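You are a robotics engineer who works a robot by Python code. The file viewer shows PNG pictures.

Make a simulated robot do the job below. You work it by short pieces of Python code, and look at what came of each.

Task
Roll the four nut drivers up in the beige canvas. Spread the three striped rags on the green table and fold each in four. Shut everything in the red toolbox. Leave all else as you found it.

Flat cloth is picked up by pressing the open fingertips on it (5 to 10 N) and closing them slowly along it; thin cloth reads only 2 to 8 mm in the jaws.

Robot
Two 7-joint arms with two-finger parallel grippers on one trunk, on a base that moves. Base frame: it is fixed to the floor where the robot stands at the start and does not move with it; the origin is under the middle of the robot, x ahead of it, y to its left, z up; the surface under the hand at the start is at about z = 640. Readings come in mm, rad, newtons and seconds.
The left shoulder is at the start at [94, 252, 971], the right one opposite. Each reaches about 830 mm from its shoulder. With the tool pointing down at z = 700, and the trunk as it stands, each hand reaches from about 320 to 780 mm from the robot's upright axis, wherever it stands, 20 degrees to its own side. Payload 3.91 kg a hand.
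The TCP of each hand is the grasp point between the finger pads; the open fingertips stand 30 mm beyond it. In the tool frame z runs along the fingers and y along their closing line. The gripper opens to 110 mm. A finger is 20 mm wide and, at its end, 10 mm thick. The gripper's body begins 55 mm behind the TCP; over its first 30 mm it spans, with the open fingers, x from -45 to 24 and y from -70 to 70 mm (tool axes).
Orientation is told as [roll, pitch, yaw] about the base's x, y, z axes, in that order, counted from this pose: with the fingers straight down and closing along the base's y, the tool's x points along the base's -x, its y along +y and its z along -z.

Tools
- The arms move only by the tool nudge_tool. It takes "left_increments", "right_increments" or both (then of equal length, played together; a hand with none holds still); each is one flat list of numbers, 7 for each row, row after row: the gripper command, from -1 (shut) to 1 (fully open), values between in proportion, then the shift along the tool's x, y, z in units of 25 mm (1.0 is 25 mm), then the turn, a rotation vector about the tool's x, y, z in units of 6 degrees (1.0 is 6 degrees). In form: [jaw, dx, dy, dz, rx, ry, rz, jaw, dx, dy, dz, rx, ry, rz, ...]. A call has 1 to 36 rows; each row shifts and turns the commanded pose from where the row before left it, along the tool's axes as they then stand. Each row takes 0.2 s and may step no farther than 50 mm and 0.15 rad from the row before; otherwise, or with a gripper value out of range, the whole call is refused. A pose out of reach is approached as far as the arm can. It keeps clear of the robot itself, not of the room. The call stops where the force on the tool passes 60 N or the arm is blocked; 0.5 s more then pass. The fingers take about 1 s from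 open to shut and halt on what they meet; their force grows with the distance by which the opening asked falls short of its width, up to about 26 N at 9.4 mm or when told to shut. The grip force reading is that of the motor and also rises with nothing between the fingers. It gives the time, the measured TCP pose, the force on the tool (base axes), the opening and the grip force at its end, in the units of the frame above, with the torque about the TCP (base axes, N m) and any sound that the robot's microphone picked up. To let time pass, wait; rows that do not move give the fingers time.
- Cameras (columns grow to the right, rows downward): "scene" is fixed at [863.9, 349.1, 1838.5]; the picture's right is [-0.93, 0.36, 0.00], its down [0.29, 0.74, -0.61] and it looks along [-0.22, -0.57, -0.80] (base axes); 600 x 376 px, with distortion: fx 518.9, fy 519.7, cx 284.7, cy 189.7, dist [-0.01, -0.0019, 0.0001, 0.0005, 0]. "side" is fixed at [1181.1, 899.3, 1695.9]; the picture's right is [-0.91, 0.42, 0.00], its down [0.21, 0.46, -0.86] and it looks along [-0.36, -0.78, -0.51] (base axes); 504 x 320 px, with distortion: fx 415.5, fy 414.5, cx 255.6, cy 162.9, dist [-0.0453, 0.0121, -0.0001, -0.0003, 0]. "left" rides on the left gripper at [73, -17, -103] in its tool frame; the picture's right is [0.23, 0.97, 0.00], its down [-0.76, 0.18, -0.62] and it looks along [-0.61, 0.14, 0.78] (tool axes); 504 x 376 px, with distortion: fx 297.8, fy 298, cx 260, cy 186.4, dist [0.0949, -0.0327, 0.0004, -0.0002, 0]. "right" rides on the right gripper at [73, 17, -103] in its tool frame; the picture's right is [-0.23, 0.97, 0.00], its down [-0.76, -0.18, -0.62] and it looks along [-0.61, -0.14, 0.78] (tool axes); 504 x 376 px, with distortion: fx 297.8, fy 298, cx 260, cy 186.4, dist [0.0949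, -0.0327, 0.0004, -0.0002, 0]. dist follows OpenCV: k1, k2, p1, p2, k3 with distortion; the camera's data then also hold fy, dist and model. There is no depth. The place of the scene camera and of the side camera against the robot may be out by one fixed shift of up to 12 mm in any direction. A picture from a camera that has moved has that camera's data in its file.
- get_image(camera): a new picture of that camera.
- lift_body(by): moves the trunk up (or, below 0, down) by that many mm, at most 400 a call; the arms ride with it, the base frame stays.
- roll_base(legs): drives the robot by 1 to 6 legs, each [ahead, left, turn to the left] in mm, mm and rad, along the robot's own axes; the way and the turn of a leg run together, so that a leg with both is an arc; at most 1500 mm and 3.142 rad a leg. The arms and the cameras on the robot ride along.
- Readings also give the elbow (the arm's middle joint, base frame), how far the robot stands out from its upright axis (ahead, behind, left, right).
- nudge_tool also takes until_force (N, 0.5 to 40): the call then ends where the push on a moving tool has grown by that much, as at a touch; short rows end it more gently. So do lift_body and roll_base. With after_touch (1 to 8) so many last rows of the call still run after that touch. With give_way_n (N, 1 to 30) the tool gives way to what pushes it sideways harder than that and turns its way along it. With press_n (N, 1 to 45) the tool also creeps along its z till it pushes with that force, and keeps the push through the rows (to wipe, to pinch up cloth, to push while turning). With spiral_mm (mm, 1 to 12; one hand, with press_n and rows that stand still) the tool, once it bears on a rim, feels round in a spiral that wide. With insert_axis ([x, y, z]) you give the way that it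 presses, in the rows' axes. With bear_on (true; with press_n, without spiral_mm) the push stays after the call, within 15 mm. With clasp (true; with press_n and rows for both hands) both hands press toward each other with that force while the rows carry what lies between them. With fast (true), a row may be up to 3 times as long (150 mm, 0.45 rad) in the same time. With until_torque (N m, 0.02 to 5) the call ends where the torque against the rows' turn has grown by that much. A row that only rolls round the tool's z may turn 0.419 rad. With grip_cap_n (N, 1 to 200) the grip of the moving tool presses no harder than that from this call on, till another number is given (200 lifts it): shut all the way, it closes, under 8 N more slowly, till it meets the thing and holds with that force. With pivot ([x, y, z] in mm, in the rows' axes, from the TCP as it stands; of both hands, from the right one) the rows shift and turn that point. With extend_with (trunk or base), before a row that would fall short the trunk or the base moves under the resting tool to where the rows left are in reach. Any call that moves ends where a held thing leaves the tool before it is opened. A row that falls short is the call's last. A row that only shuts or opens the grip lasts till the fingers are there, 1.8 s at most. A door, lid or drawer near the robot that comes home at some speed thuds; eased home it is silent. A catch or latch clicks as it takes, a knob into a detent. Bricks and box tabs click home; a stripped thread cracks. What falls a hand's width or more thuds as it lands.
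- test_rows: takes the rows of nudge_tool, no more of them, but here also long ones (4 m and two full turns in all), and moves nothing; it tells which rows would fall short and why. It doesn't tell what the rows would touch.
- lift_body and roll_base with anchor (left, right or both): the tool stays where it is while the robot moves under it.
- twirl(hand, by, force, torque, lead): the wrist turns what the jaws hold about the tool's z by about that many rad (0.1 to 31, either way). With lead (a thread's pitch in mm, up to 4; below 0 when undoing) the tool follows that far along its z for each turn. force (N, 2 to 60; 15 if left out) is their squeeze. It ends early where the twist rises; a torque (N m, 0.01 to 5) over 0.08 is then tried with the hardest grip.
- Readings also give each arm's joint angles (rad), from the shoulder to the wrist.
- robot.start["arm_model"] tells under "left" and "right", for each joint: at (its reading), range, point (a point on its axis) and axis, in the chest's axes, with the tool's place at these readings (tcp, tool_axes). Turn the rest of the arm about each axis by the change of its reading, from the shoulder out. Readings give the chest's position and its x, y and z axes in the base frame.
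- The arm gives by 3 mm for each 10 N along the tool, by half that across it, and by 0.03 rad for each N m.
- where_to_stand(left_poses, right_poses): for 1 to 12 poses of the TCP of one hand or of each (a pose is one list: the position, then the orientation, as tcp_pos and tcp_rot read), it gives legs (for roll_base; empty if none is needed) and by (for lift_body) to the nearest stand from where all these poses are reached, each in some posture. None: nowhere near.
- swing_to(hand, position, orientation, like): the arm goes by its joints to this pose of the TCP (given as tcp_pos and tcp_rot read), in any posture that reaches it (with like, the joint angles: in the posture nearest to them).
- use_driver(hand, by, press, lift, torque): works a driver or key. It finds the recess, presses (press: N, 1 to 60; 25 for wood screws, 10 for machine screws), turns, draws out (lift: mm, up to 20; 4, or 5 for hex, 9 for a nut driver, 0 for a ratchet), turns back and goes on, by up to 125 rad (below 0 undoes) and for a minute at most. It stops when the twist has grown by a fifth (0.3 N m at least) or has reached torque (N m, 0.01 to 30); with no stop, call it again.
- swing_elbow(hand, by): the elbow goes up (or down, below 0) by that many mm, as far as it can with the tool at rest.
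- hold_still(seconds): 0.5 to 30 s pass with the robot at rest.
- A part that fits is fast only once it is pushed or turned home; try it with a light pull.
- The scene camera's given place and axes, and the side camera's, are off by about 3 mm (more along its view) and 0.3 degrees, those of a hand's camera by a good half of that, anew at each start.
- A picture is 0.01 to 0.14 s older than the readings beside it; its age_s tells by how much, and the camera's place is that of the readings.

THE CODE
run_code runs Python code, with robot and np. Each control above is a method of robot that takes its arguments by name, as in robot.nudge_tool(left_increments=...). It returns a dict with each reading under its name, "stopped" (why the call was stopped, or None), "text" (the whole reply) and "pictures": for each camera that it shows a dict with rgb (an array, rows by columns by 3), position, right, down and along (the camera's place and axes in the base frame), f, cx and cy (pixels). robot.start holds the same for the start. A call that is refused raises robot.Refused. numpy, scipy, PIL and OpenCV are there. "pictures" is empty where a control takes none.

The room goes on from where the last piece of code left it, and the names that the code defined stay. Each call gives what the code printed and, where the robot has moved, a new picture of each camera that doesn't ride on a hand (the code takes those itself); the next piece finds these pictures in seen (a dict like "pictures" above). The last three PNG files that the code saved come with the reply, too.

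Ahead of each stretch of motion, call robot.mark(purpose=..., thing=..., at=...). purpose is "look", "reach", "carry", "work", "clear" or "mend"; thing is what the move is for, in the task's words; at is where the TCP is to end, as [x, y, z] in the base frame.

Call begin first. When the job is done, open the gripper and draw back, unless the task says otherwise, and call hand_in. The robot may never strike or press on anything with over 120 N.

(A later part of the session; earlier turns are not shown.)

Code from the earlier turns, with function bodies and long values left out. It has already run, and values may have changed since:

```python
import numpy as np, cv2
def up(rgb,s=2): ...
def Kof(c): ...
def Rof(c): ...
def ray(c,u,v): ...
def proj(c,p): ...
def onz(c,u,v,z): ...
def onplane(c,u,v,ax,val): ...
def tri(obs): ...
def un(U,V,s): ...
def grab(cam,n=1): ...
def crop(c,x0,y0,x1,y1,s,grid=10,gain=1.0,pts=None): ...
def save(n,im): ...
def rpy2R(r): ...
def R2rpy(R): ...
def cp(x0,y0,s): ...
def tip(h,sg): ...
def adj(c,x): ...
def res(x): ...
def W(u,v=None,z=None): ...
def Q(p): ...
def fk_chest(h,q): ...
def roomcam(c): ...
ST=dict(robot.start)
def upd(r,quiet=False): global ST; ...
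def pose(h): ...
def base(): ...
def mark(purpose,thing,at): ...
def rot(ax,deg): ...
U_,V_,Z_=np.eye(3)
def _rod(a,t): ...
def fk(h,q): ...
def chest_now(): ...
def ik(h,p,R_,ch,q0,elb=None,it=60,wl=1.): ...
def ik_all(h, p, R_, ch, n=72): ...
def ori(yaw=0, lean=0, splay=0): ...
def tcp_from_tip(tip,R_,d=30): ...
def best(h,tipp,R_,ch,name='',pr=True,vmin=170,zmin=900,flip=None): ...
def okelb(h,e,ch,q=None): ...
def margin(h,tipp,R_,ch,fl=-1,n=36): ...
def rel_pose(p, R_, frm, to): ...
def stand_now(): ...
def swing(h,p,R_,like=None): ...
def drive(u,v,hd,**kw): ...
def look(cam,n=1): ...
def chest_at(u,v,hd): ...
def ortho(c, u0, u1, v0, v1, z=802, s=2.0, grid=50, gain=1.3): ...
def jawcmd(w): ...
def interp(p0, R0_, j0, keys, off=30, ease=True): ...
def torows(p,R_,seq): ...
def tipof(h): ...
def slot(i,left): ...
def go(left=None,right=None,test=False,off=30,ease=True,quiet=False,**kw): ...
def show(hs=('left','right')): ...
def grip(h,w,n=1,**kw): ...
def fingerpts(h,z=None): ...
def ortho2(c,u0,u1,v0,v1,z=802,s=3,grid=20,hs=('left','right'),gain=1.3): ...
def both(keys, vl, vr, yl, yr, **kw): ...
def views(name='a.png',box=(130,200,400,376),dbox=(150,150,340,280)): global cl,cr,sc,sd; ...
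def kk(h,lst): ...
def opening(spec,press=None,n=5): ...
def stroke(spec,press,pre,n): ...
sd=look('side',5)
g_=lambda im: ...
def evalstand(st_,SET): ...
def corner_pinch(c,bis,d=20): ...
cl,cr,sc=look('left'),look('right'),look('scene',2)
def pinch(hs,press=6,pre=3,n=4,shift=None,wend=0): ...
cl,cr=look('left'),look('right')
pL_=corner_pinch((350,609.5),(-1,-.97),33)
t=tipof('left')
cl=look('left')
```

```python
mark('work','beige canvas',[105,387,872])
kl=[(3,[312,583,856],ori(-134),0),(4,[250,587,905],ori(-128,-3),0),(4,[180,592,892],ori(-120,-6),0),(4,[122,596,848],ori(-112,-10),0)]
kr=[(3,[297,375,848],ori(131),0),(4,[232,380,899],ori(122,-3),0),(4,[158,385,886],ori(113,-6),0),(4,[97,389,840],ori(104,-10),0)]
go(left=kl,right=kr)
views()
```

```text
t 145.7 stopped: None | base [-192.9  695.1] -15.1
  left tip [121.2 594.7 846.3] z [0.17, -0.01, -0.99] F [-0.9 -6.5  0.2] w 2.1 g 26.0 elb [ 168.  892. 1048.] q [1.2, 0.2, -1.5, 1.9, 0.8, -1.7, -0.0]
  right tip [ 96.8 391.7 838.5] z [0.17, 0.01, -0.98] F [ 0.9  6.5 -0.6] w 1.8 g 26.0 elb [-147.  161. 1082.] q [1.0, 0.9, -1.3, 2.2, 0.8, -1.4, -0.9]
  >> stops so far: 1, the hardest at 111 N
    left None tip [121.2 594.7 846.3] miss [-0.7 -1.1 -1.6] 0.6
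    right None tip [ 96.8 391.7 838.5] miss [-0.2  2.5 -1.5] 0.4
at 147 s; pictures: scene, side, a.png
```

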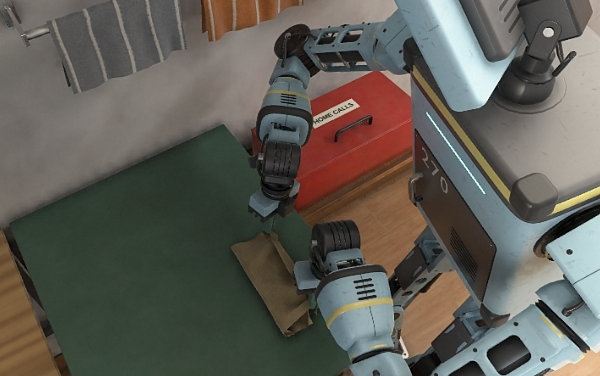

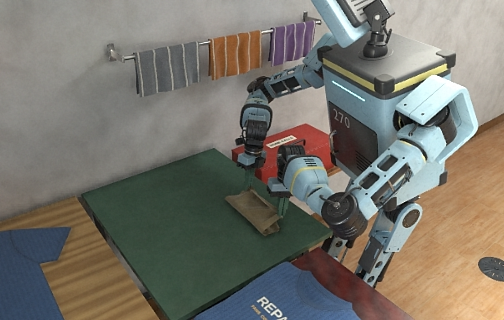

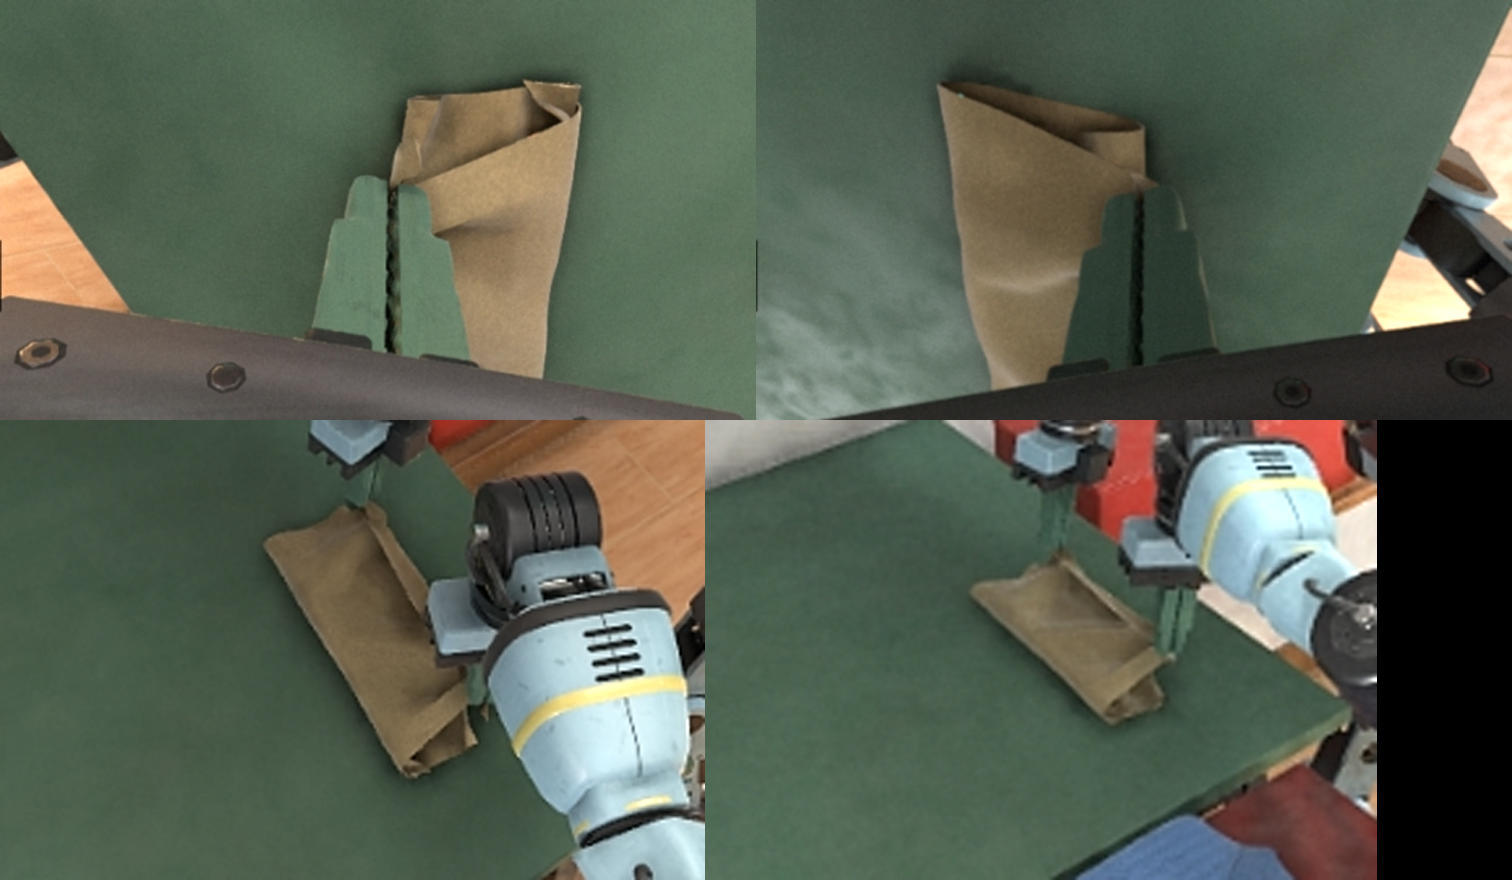

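```python
mark('work','beige canvas',[62,395,833])
go(left=[(4,[96,595,830],ori(-106,-14),0),(3,[88,595,812],ori(-100,-16),0)],right=[(4,[71,393.5,822],ori(98,-14),0),(3,[63,394,803.5],ori(92,-16),0)])
views()
save('b.png',np.hstack([ortho(sc,20,240,330,640,806,2.4,20,1.6),ortho(sd,20,240,330,640,806,2.4,20,1.5)]))
```

```text
t 149.0 stopped: None | base [-192.9  695.1] -15.1
  left tip [ 88.5 594.2 811.9] z [0.28, 0.0, -0.96] F [ 0.2 -6.8  0.3] w 2.1 g 26.4 elb [ 142.  880. 1017.] q [1.1, 0.1, -1.6, 1.9, 0.6, -1.8, 0.2]
  right tip [ 62.8 393.6 803.8] z [0.27, 0.0, -0.96] F [1.  7.2 0.4] w 1.8 g 26.0 elb [-189.  158. 1070.] q [0.8, 1.0, -1.3, 2.3, 0.6, -1.3, -0.6]
  >> stops so far: 1, the hardest at 111 N
    left None tip [ 88.5 594.2 811.9] miss [ 0.4 -0.9 -0.1] 0.3
    right None tip [ 62.8 393.6 803.8] miss [-0.1 -0.5  0.4] 0.3
at 150 s; pictures: scene, side, a.png, b.png
```

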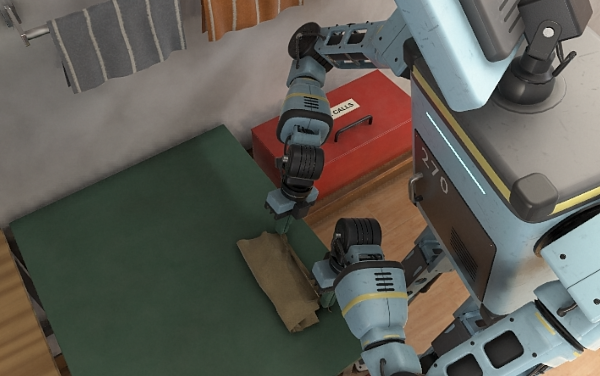

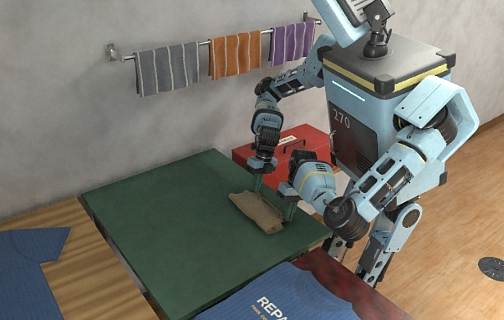

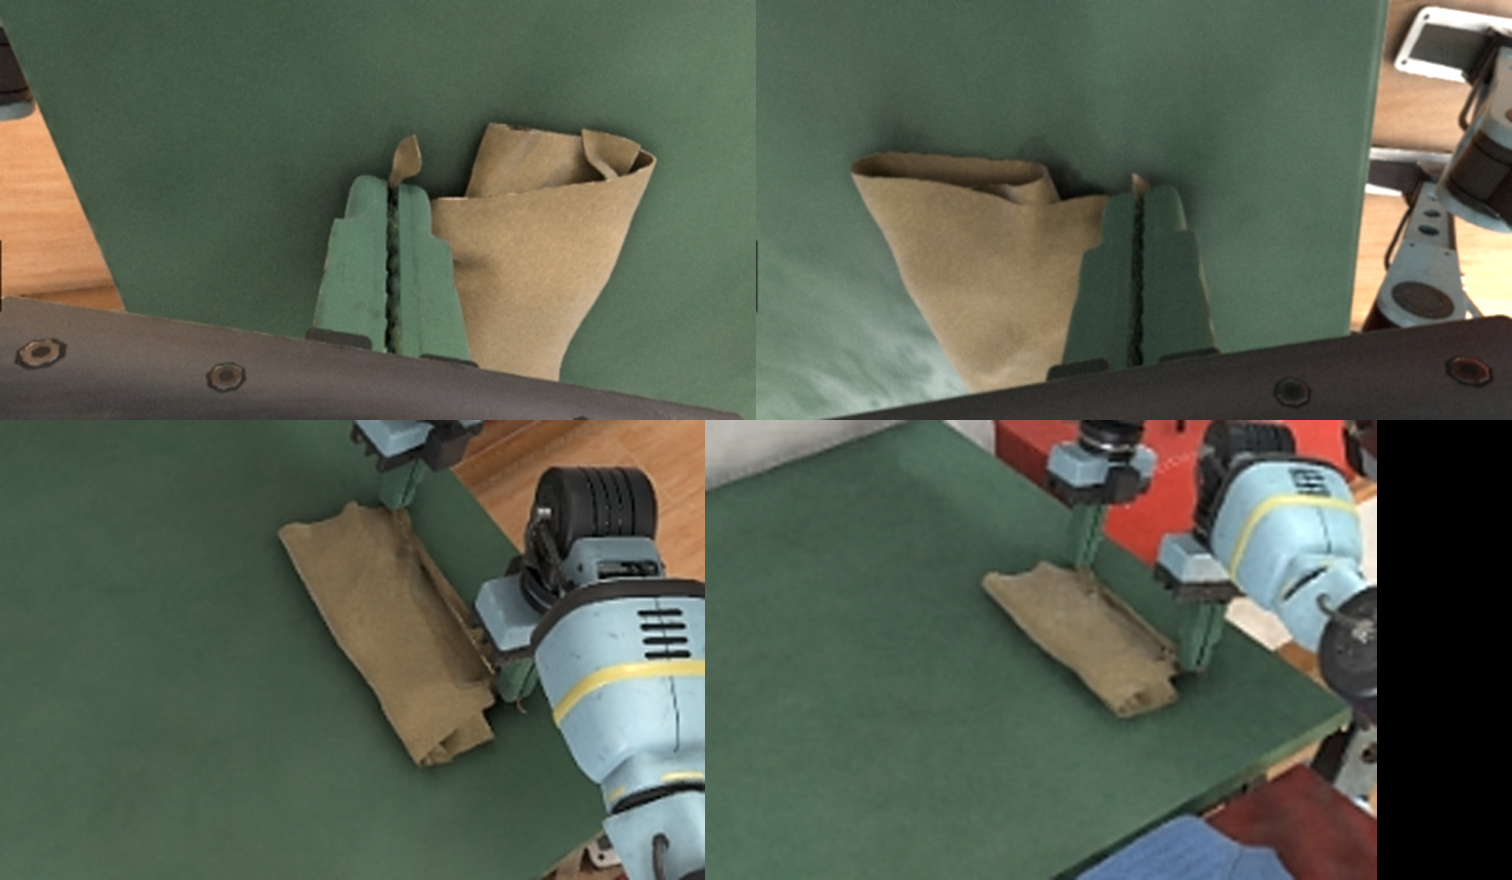

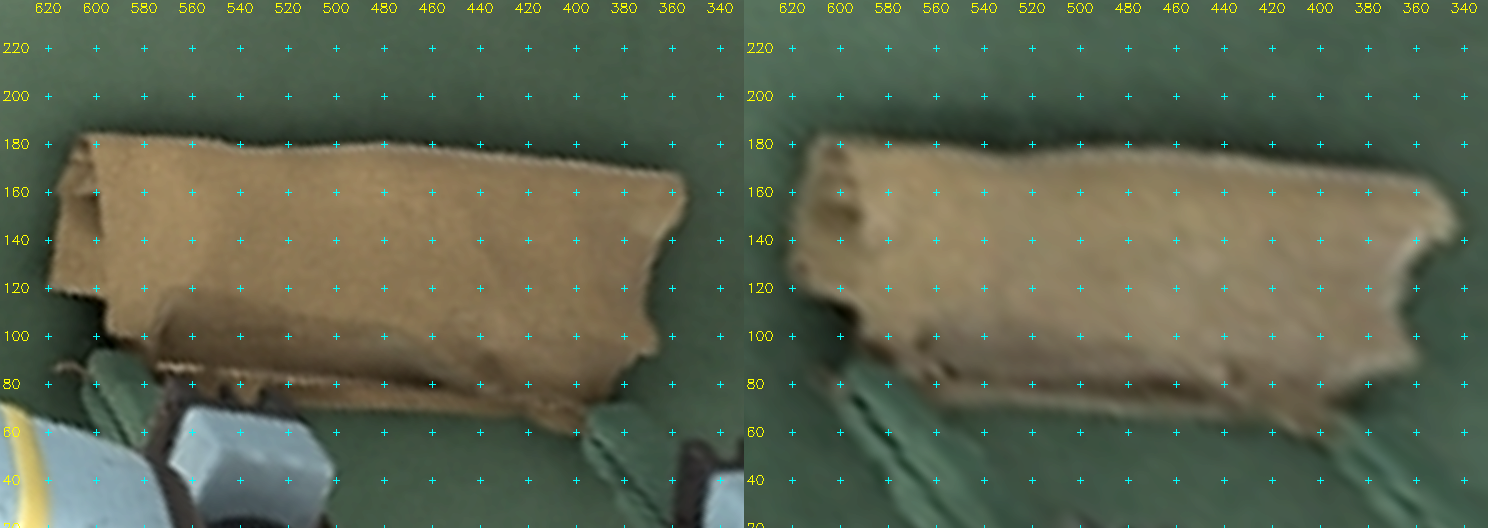

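```python
mark('clear','beige canvas',[60,392,870])
go(left=[(2,[80,593,811],None,20),(2,[82,597,845],ori(-98,-12),34),(4,[150,595,852],ori(-94,0),98)],
   right=[(2,[55,395,803],None,20),(2,[57,391,837],ori(90,-12),34),(4,[131,382,843],ori(86,0),98)])
views()
save('b.png',np.hstack([ortho2(cl,50,230,520,660,810,4),ortho2(cr,30,210,330,470,802,4)]))
```

```text
t 152.0 stopped: None | base [-192.9  695.2] -15.1
  left tip [150.5 598.1 851. ] z [0.0, 0.0, -1.0] F [ 0.6 -0.4  0.1] w 97.6 g 0.1 elb [ 168.  905. 1046.] q [1.2, 0.2, -1.4, 1.8, 1.0, -1.7, 0.1]
  right tip [130.7 379.2 842.5] z [-0.0, -0.01, -1.0] F [ 0.  -0.3 -0.1] w 98.2 g 0.1 elb [-106.  184. 1072.] q [1.0, 0.8, -1.2, 1.9, 1.0, -1.6, -0.7]
  >> stops so far: 1, the hardest at 111 N
    left None tip [150.5 598.1 851. ] miss [ 0.5  3.  -1. ] 0.4
    right None tip [130.7 379.2 842.5] miss [-0.2 -2.5 -0.5] 0.9
at 152 s; pictures: scene, side, a.png, b.png
```

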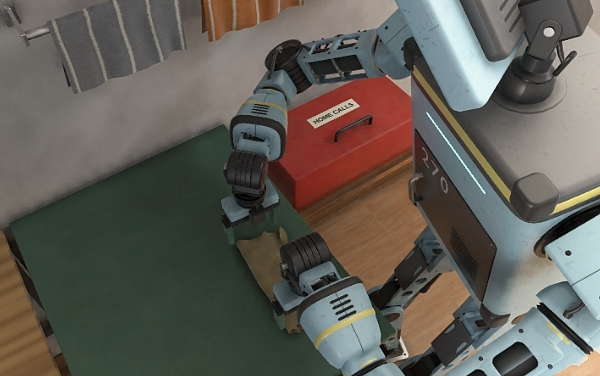

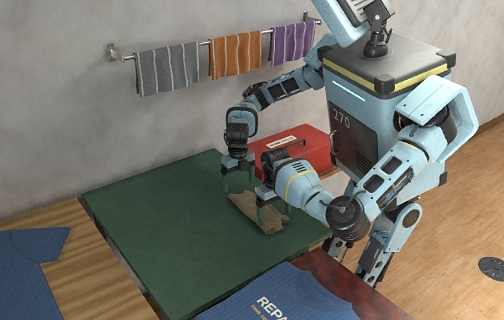

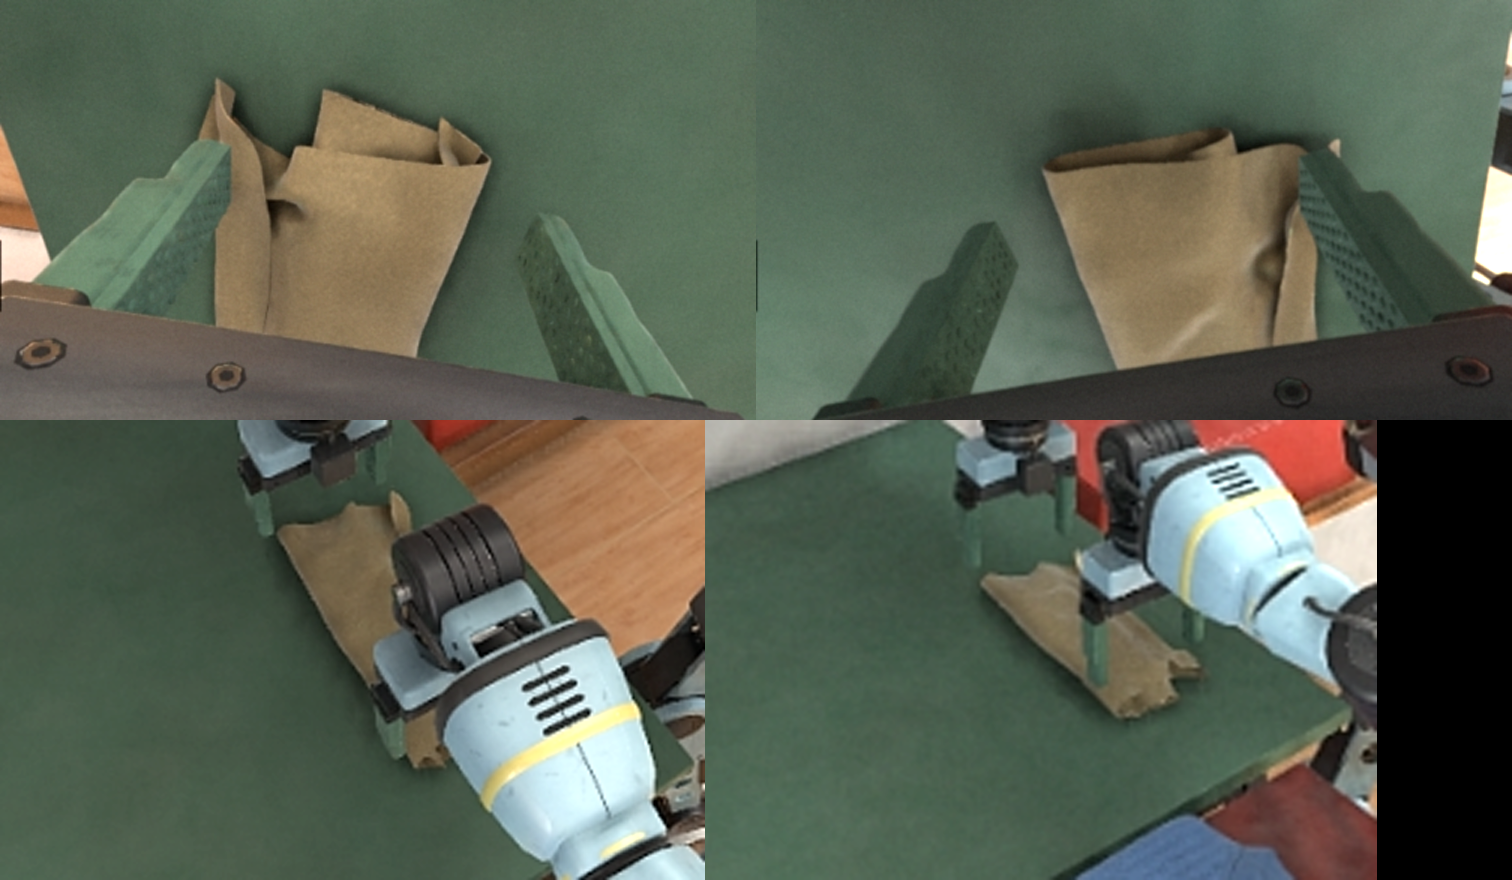

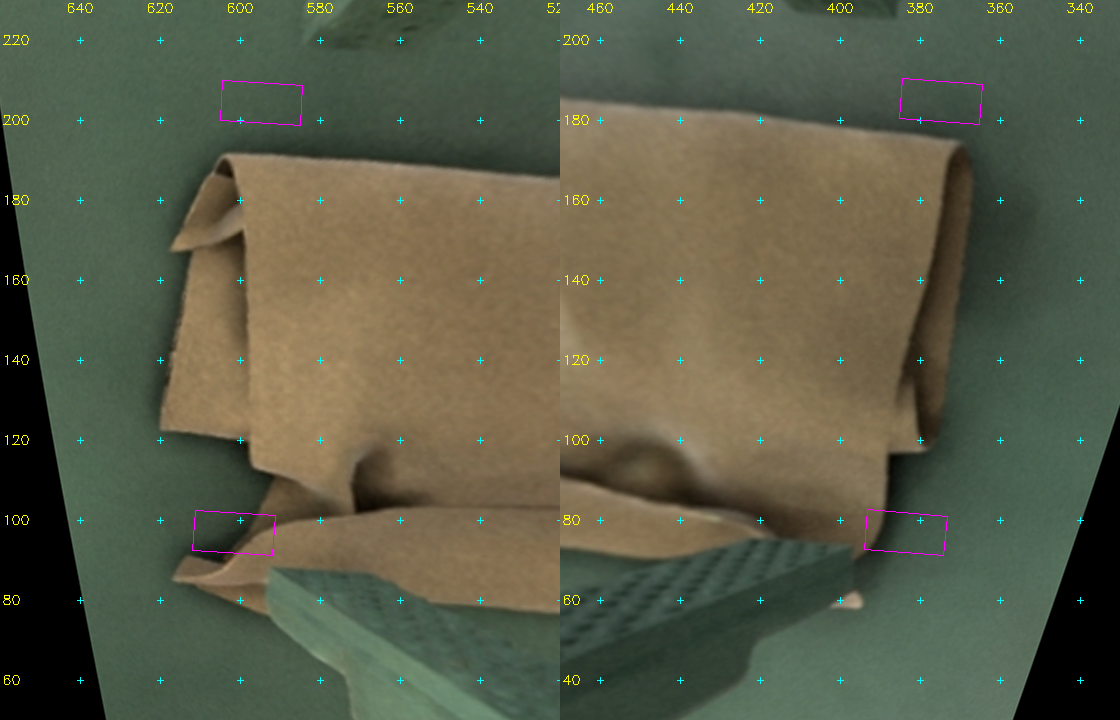

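```python
mark('reach','canvas roll',[136,385,828])
RL=ori(-94); RR=ori(86)
go(left=[(2,[156,590.5,826],RL,84),(2,[156,590.5,807],RL,84)],right=[(2,[136,385,818],RR,88),(2,[136,385,798.3],RR,88)])
go(left=[(5,[156,589.5,806.8],RL,38)],right=[(5,[136,386,798.1],RR,38)],ease=False)
views()
```

```text
t 153.2 stopped: None | base [-192.9  695.1] -15.1
  left tip [155.9 591.2 807.5] z [0.0, 0.01, -1.0] F [0.7 0.  0.3] w 83.5 g 0.0 elb [ 157.  898. 1033.] q [1.1, 0.2, -1.4, 1.7, 0.9, -1.6, 0.0]
  right tip [136.1 384.  798.4] z [0.0, -0.01, -1.0] F [ 0.1 -0.2  0.2] w 88.3 g 0.1 elb [-106.  196. 1055.] q [1.0, 0.7, -1.2, 1.8, 1.0, -1.5, -0.8]
  >> stops so far: 1, the hardest at 111 N
    left None tip [155.9 591.2 807.5] miss [-0.2  0.5  0.5] 0.5
    right None tip [136.1 384.  798.4] miss [-0.  -0.9  0.1] 0.4
t 154.4 stopped: None | base [-192.9  695.1] -15.1
  left tip [156.  589.7 806.8] z [-0.0, -0.0, -1.0] F [0.5 0.1 0. ] w 36.8 g 0.6 elb [ 156.  898. 1032.] q [1.1, 0.2, -1.4, 1.7, 0.9, -1.6, 0.0]
  right tip [136.1 386.5 797.6] z [0.0, -0.0, -1.0] F [ 0.  -0.7  0.7] w 37.8 g 0.0 elb [-104.  197. 1054.] q [1.0, 0.7, -1.2, 1.8, 1.0, -1.5, -0.8]
  >> stops so far: 1, the hardest at 111 N
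    left None tip [156.  589.7 806.8] miss [ 0.1  0.2 -0. ] 0.4
    right None tip [136.1 386.5 797.6] miss [ 0.   0.6 -0.5] 0.3
at 154 s; pictures: scene, side, a.png
```

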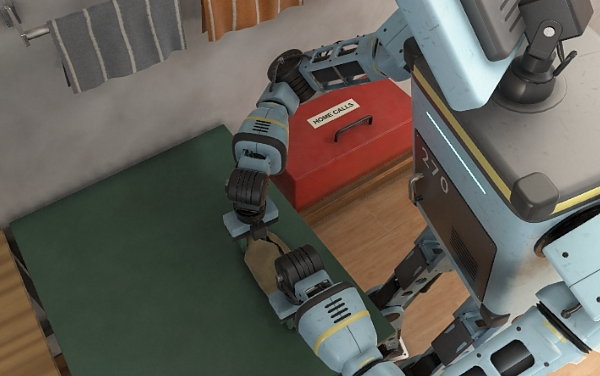

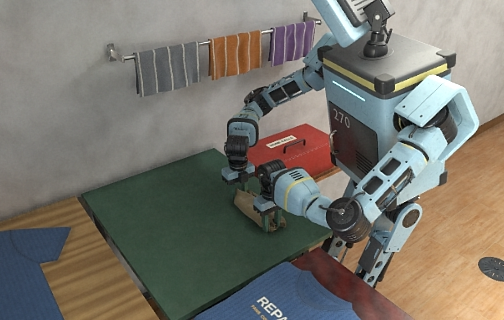

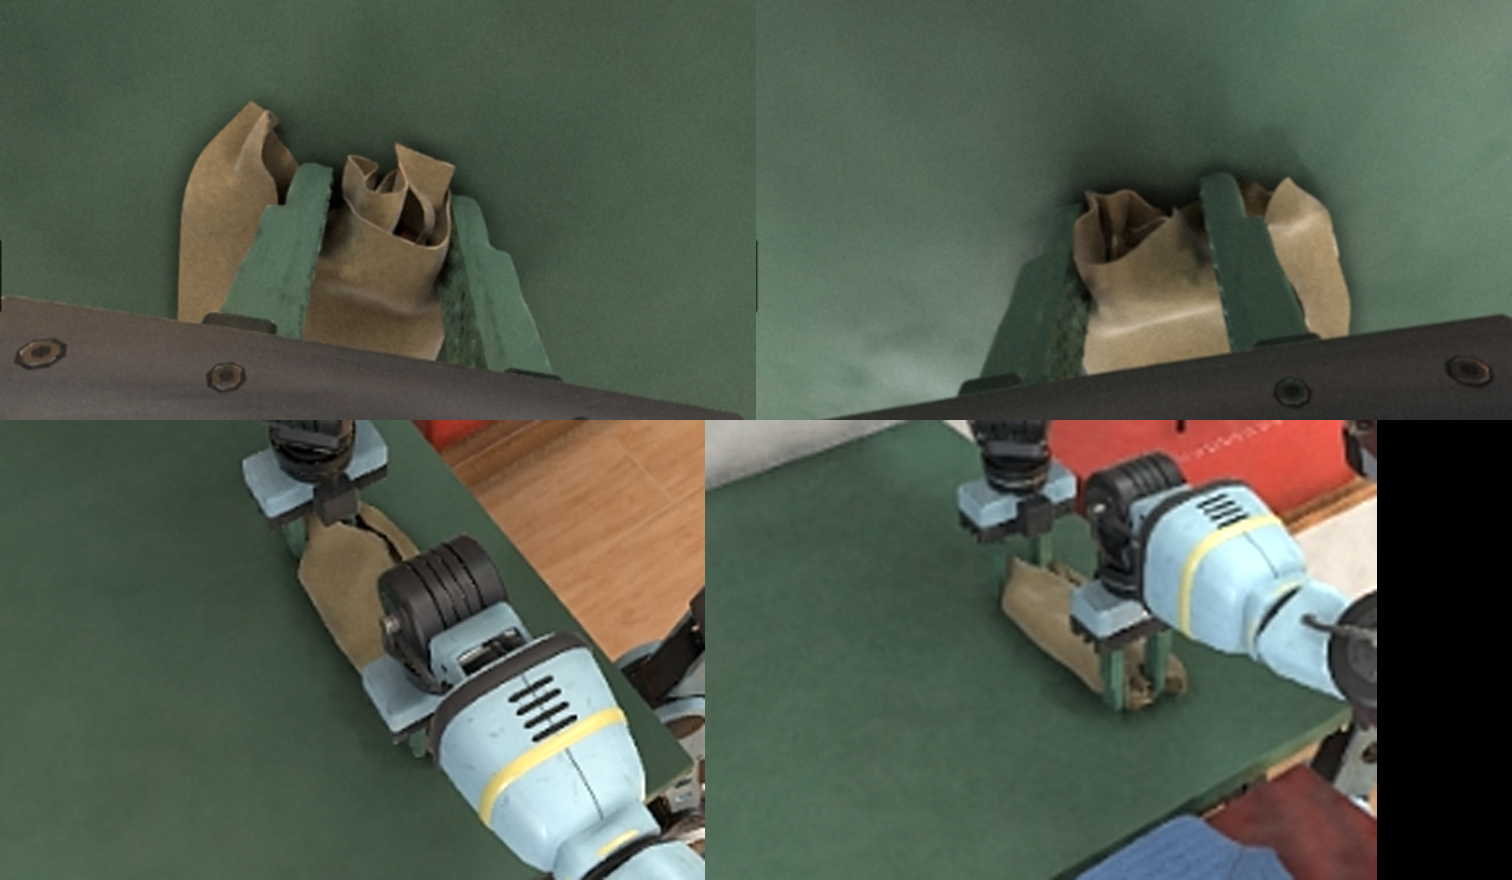

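```python
go(left=[(3,[156,588,806.8],RL,14)],right=[(3,[136,388,798.1],RR,14)],ease=False,quiet=True)
grip('both',0,grip_cap_n=18)
views()
```

```text
t 157.2 stopped: None | base [-192.9  695.1] -15.1
  left tip [155.7 588.1 807.7] z [0.0, 0.0, -1.0] F [0.5 0.9 2. ] w 5.4 g 15.5 elb [ 157.  896. 1033.] q [1.1, 0.2, -1.4, 1.6, 0.9, -1.6, 0.0]
  right tip [136.1 387.8 798.2] z [0.0, 0.0, -1.0] F [ 0.3 -1.6  0.2] w 4.5 g 16.9 elb [-104.  198. 1053.] q [1.0, 0.7, -1.2, 1.8, 1.0, -1.5, -0.7]
  >> stops so far: 1, the hardest at 111 N
at 157 s; pictures: scene, side, a.png
```

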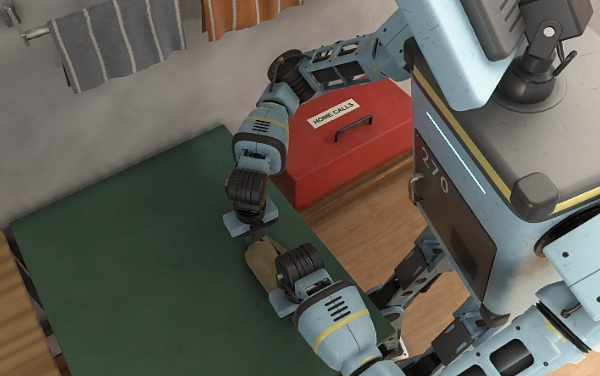

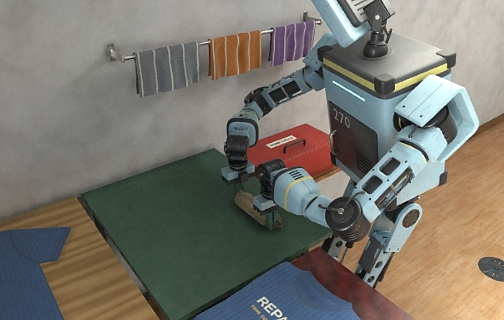

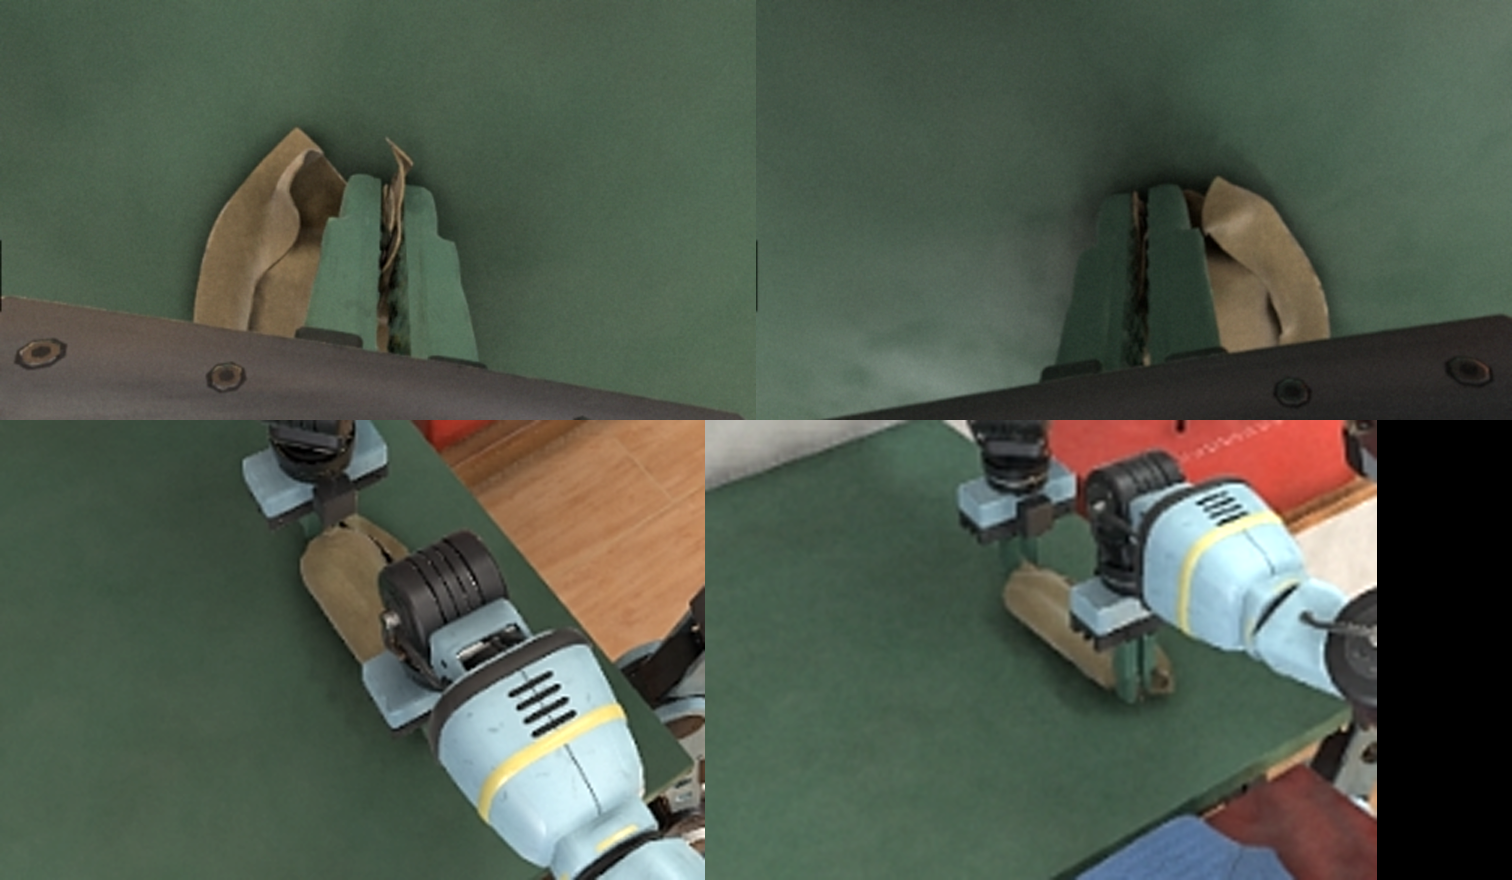

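```python
mark('carry','canvas roll',[150,388,890])
FL0,FR0=np.array(ST['left_wrist_force']),np.array(ST['right_wrist_force'])
go(left=[(3,[160,588,832],RL,0),(3,[185,588,868],ori(-94,-3),0)],right=[(3,[140,388,823],RR,0),(3,[165,388,859],ori(86,-3),0)],grip_cap_n=24)
views()
kl=[(6,[395,598,872],ori(-94,-18),0),(2,[428,599,862],ori(-94,-20),0),(3,[412,598,832],ori(-94,-16),0),(4,[388,597,812],ori(-94,-10),0)]
kr=[(6,[375,398,863],ori(86,-18),0),(2,[408,399,853],ori(86,-20),0),(3,[392,398,823],ori(86,-16),0),(4,[368,397,803],ori(86,-10),0)]
go(left=kl,right=kr,test=True)
```

```text
t 158.8 stopped: None | base [-192.9  695.2] -15.1
  left tip [185.7 588.4 867.8] z [0.05, 0.0, -1.0] F [ 0.7  0.7 -1.1] w 5.0 g 25.8 elb [ 176.  895. 1061.] q [1.2, 0.2, -1.4, 1.7, 1.0, -1.7, 0.0]
  right tip [165.2 388.2 858.9] z [0.05, 0.0, -1.0] F [ 0.1 -0.6 -1.6] w 4.3 g 17.2 elb [ -86.  195. 1073.] q [1.1, 0.7, -1.1, 1.9, 1.0, -1.6, -0.7]
  >> stops so far: 1, the hardest at 111 N
    left None tip [185.7 588.4 867.8] miss [ 0.9  0.3 -0.2] 0.4
    right None tip [165.2 388.2 858.9] miss [ 0.3  0.2 -0.1] 0.2
15 rows: every row is in reach
at 159 s; pictures: scene, side, a.png
```

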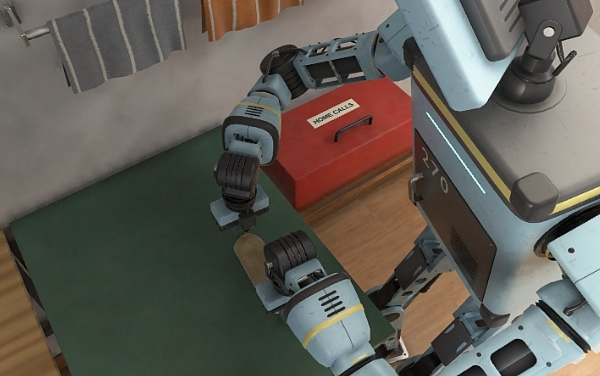

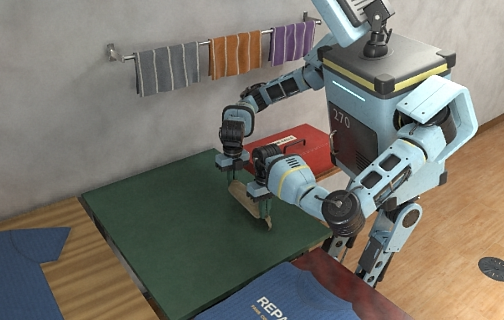

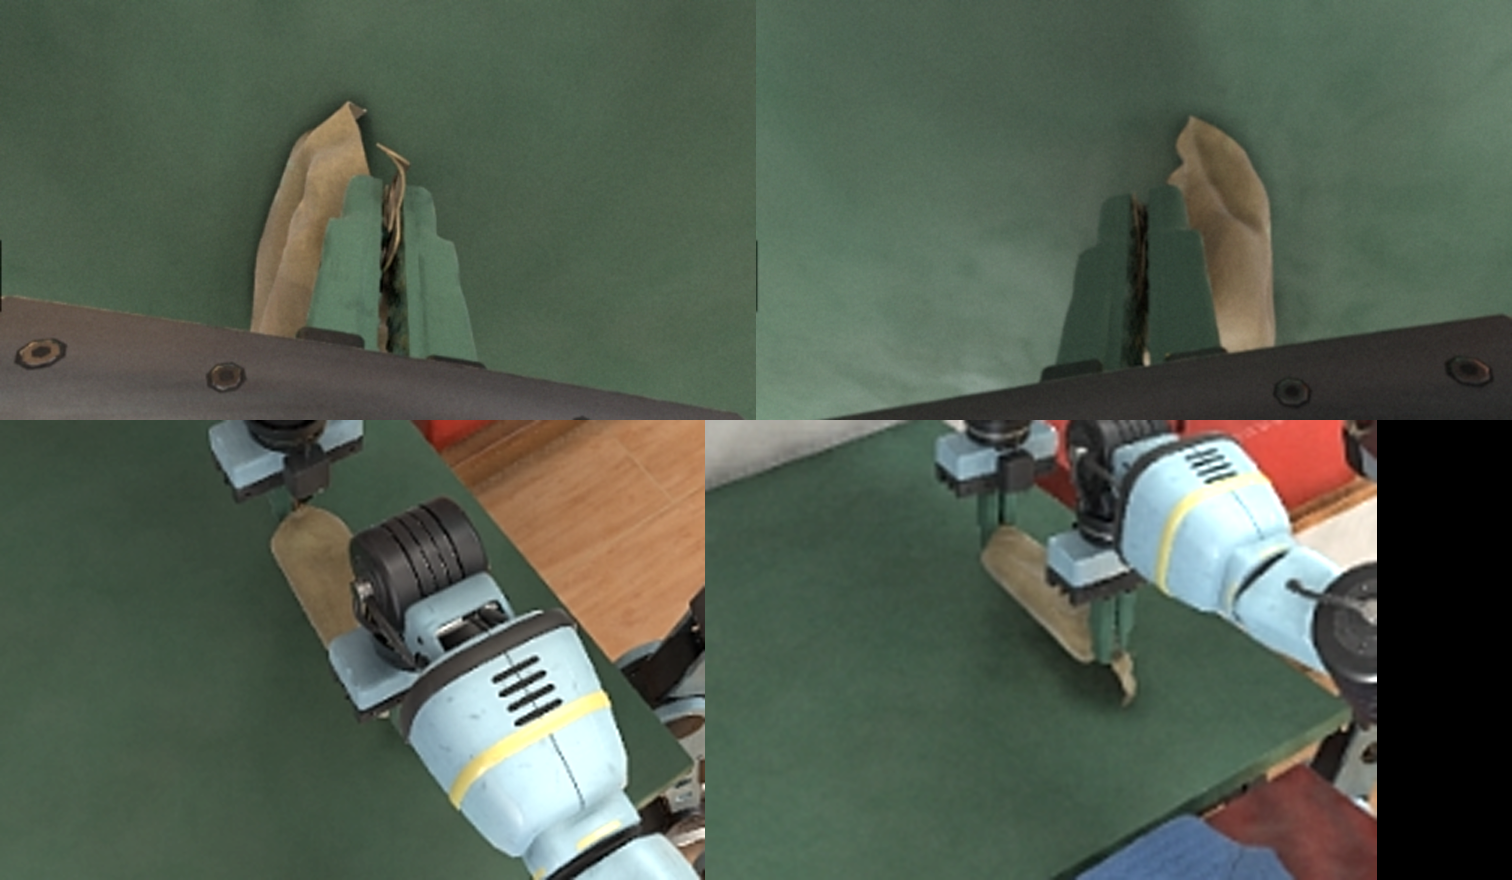

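```python
kl=[(6,[400,598,884],ori(-94,-18),0),(2,[440,599,878],ori(-94,-22),0),(2,[428,599,856],ori(-94,-19),0),(3,[406,598,832],ori(-94,-14),0),(3,[388,597,815],ori(-94,-8),0)]
kr=[(n,[p[0]-20,p[1]-200.2,p[2]-9],rot(V_,l)@ori(86),0) for (n,p,_,_),l in zip(kl,(-18,-22,-19,-14,-8))]
r=go(left=kl,right=kr,test=True)
assert 'every row' in r['text']
mark('carry','canvas roll',[364,397,836])
go(left=kl,right=kr)
views(box=(100,200,330,376),dbox=(130,160,300,270))
```

```text
16 rows: every row is in reach
t 162.5 stopped: None | base [-192.9  695.1] -15.1
  left tip [387.3 596.7 816. ] z [0.14, -0.0, -0.99] F [1.4 1.2 1.2] w 4.8 g 25.7 elb [ 184.  848. 1093.] q [1.3, 0.1, -1.3, 0.9, 1.0, -1.4, -0.6]
  right tip [368.4 397.3 806.6] z [0.14, 0.0, -0.99] F [ 0.5 -1.  -0.2] w 4.3 g 16.5 elb [  41.  336. 1084.] q [1.3, 0.2, -1.1, 0.8, 0.9, -1.3, -1.2]
  >> stops so far: 1, the hardest at 111 N
    left None tip [387.3 596.7 816. ] miss [-0.8 -0.1  1. ] 0.4
    right None tip [368.4 397.3 806.6] miss [0.3 0.4 0.6] 0.2
at 163 s; pictures: scene, side, a.png
```

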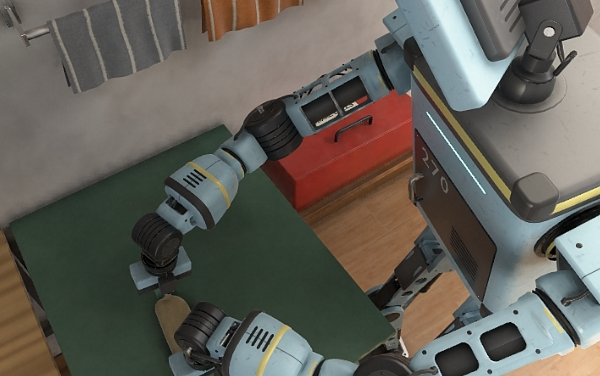

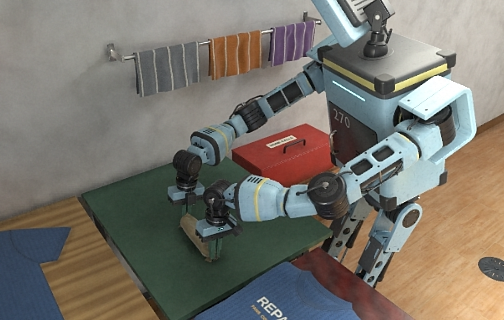

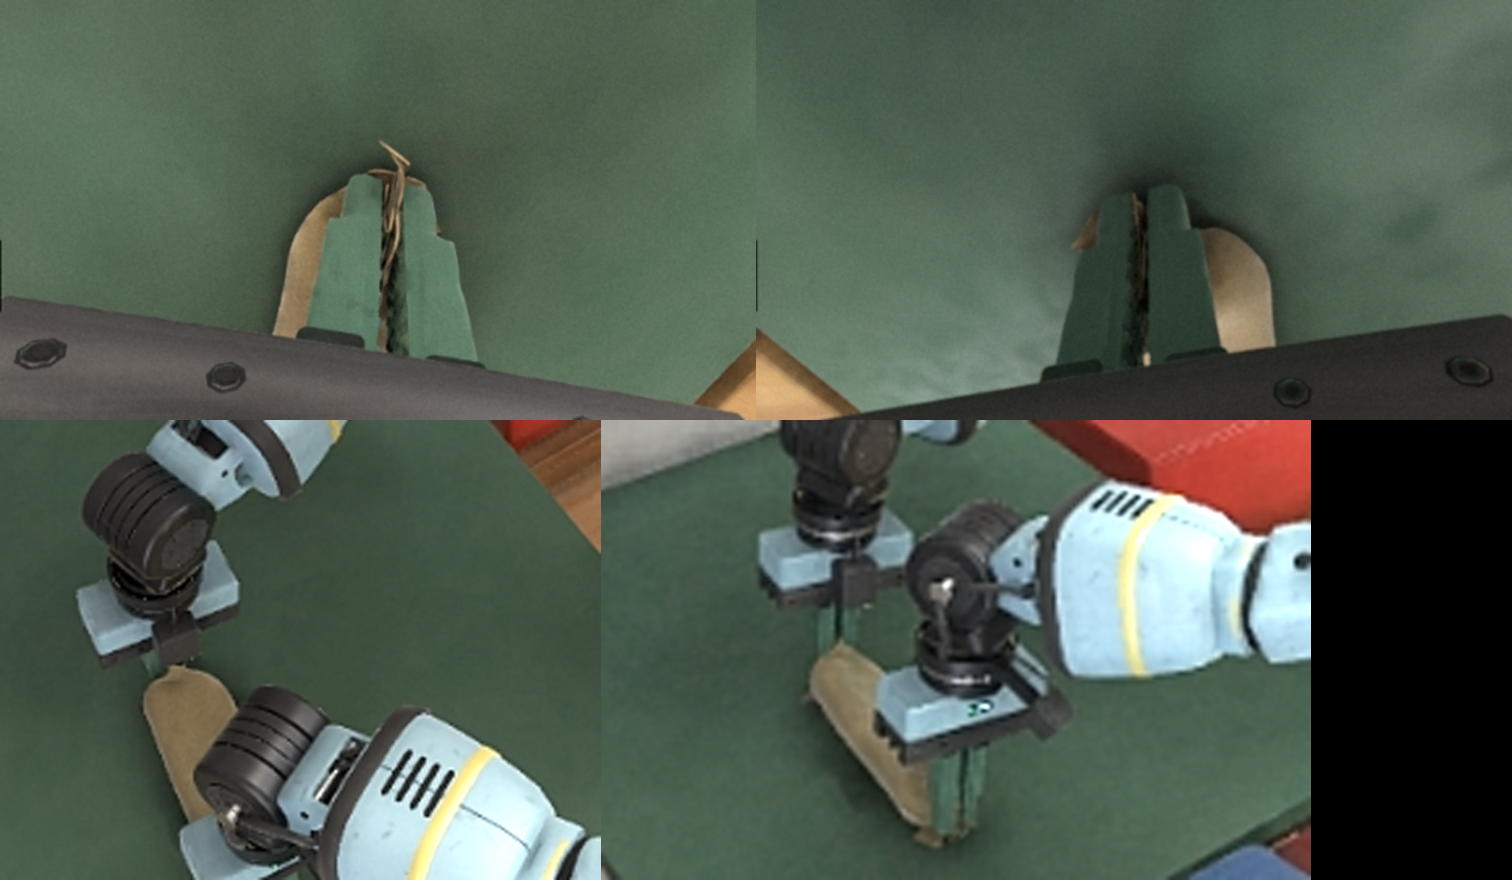

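```python
mark('clear','canvas roll',[330,385,930])
go(left=[(3,[387,597,817],None,46),(4,[368,604,880],ori(-94,-20),50)],right=[(3,[368,397,808],None,46),(4,[345,388,872],ori(86,-20),50)],grip_cap_n=200)
views(box=(100,200,330,376),dbox=(130,160,300,270))
```

```text
t 170.1 stopped: None | base [-192.9  695.2] -15.1
  left tip [368.4 604.3 879.9] z [0.34, 0.0, -0.94] F [ 0.7  0.  -0.1] w 49.0 g 0.0 elb [ 198.  898. 1101.] q [1.4, 0.2, -1.4, 1.4, 0.8, -1.5, -0.3]
  right tip [344.6 387.3 872.1] z [0.34, 0.0, -0.94] F [-0.1  0.1 -0.3] w 49.3 g 0.1 elb [  -9.  253. 1082.] q [1.2, 0.5, -1.1, 1.4, 0.9, -1.3, -0.9]
  >> stops so far: 1, the hardest at 111 N
    left None tip [368.4 604.3 879.9] miss [ 0.4  0.3 -0.1] 0.2
    right None tip [344.6 387.3 872.1] miss [-0.3 -0.7  0.1] 0.1
at 170 s; pictures: scene, side, a.png
```

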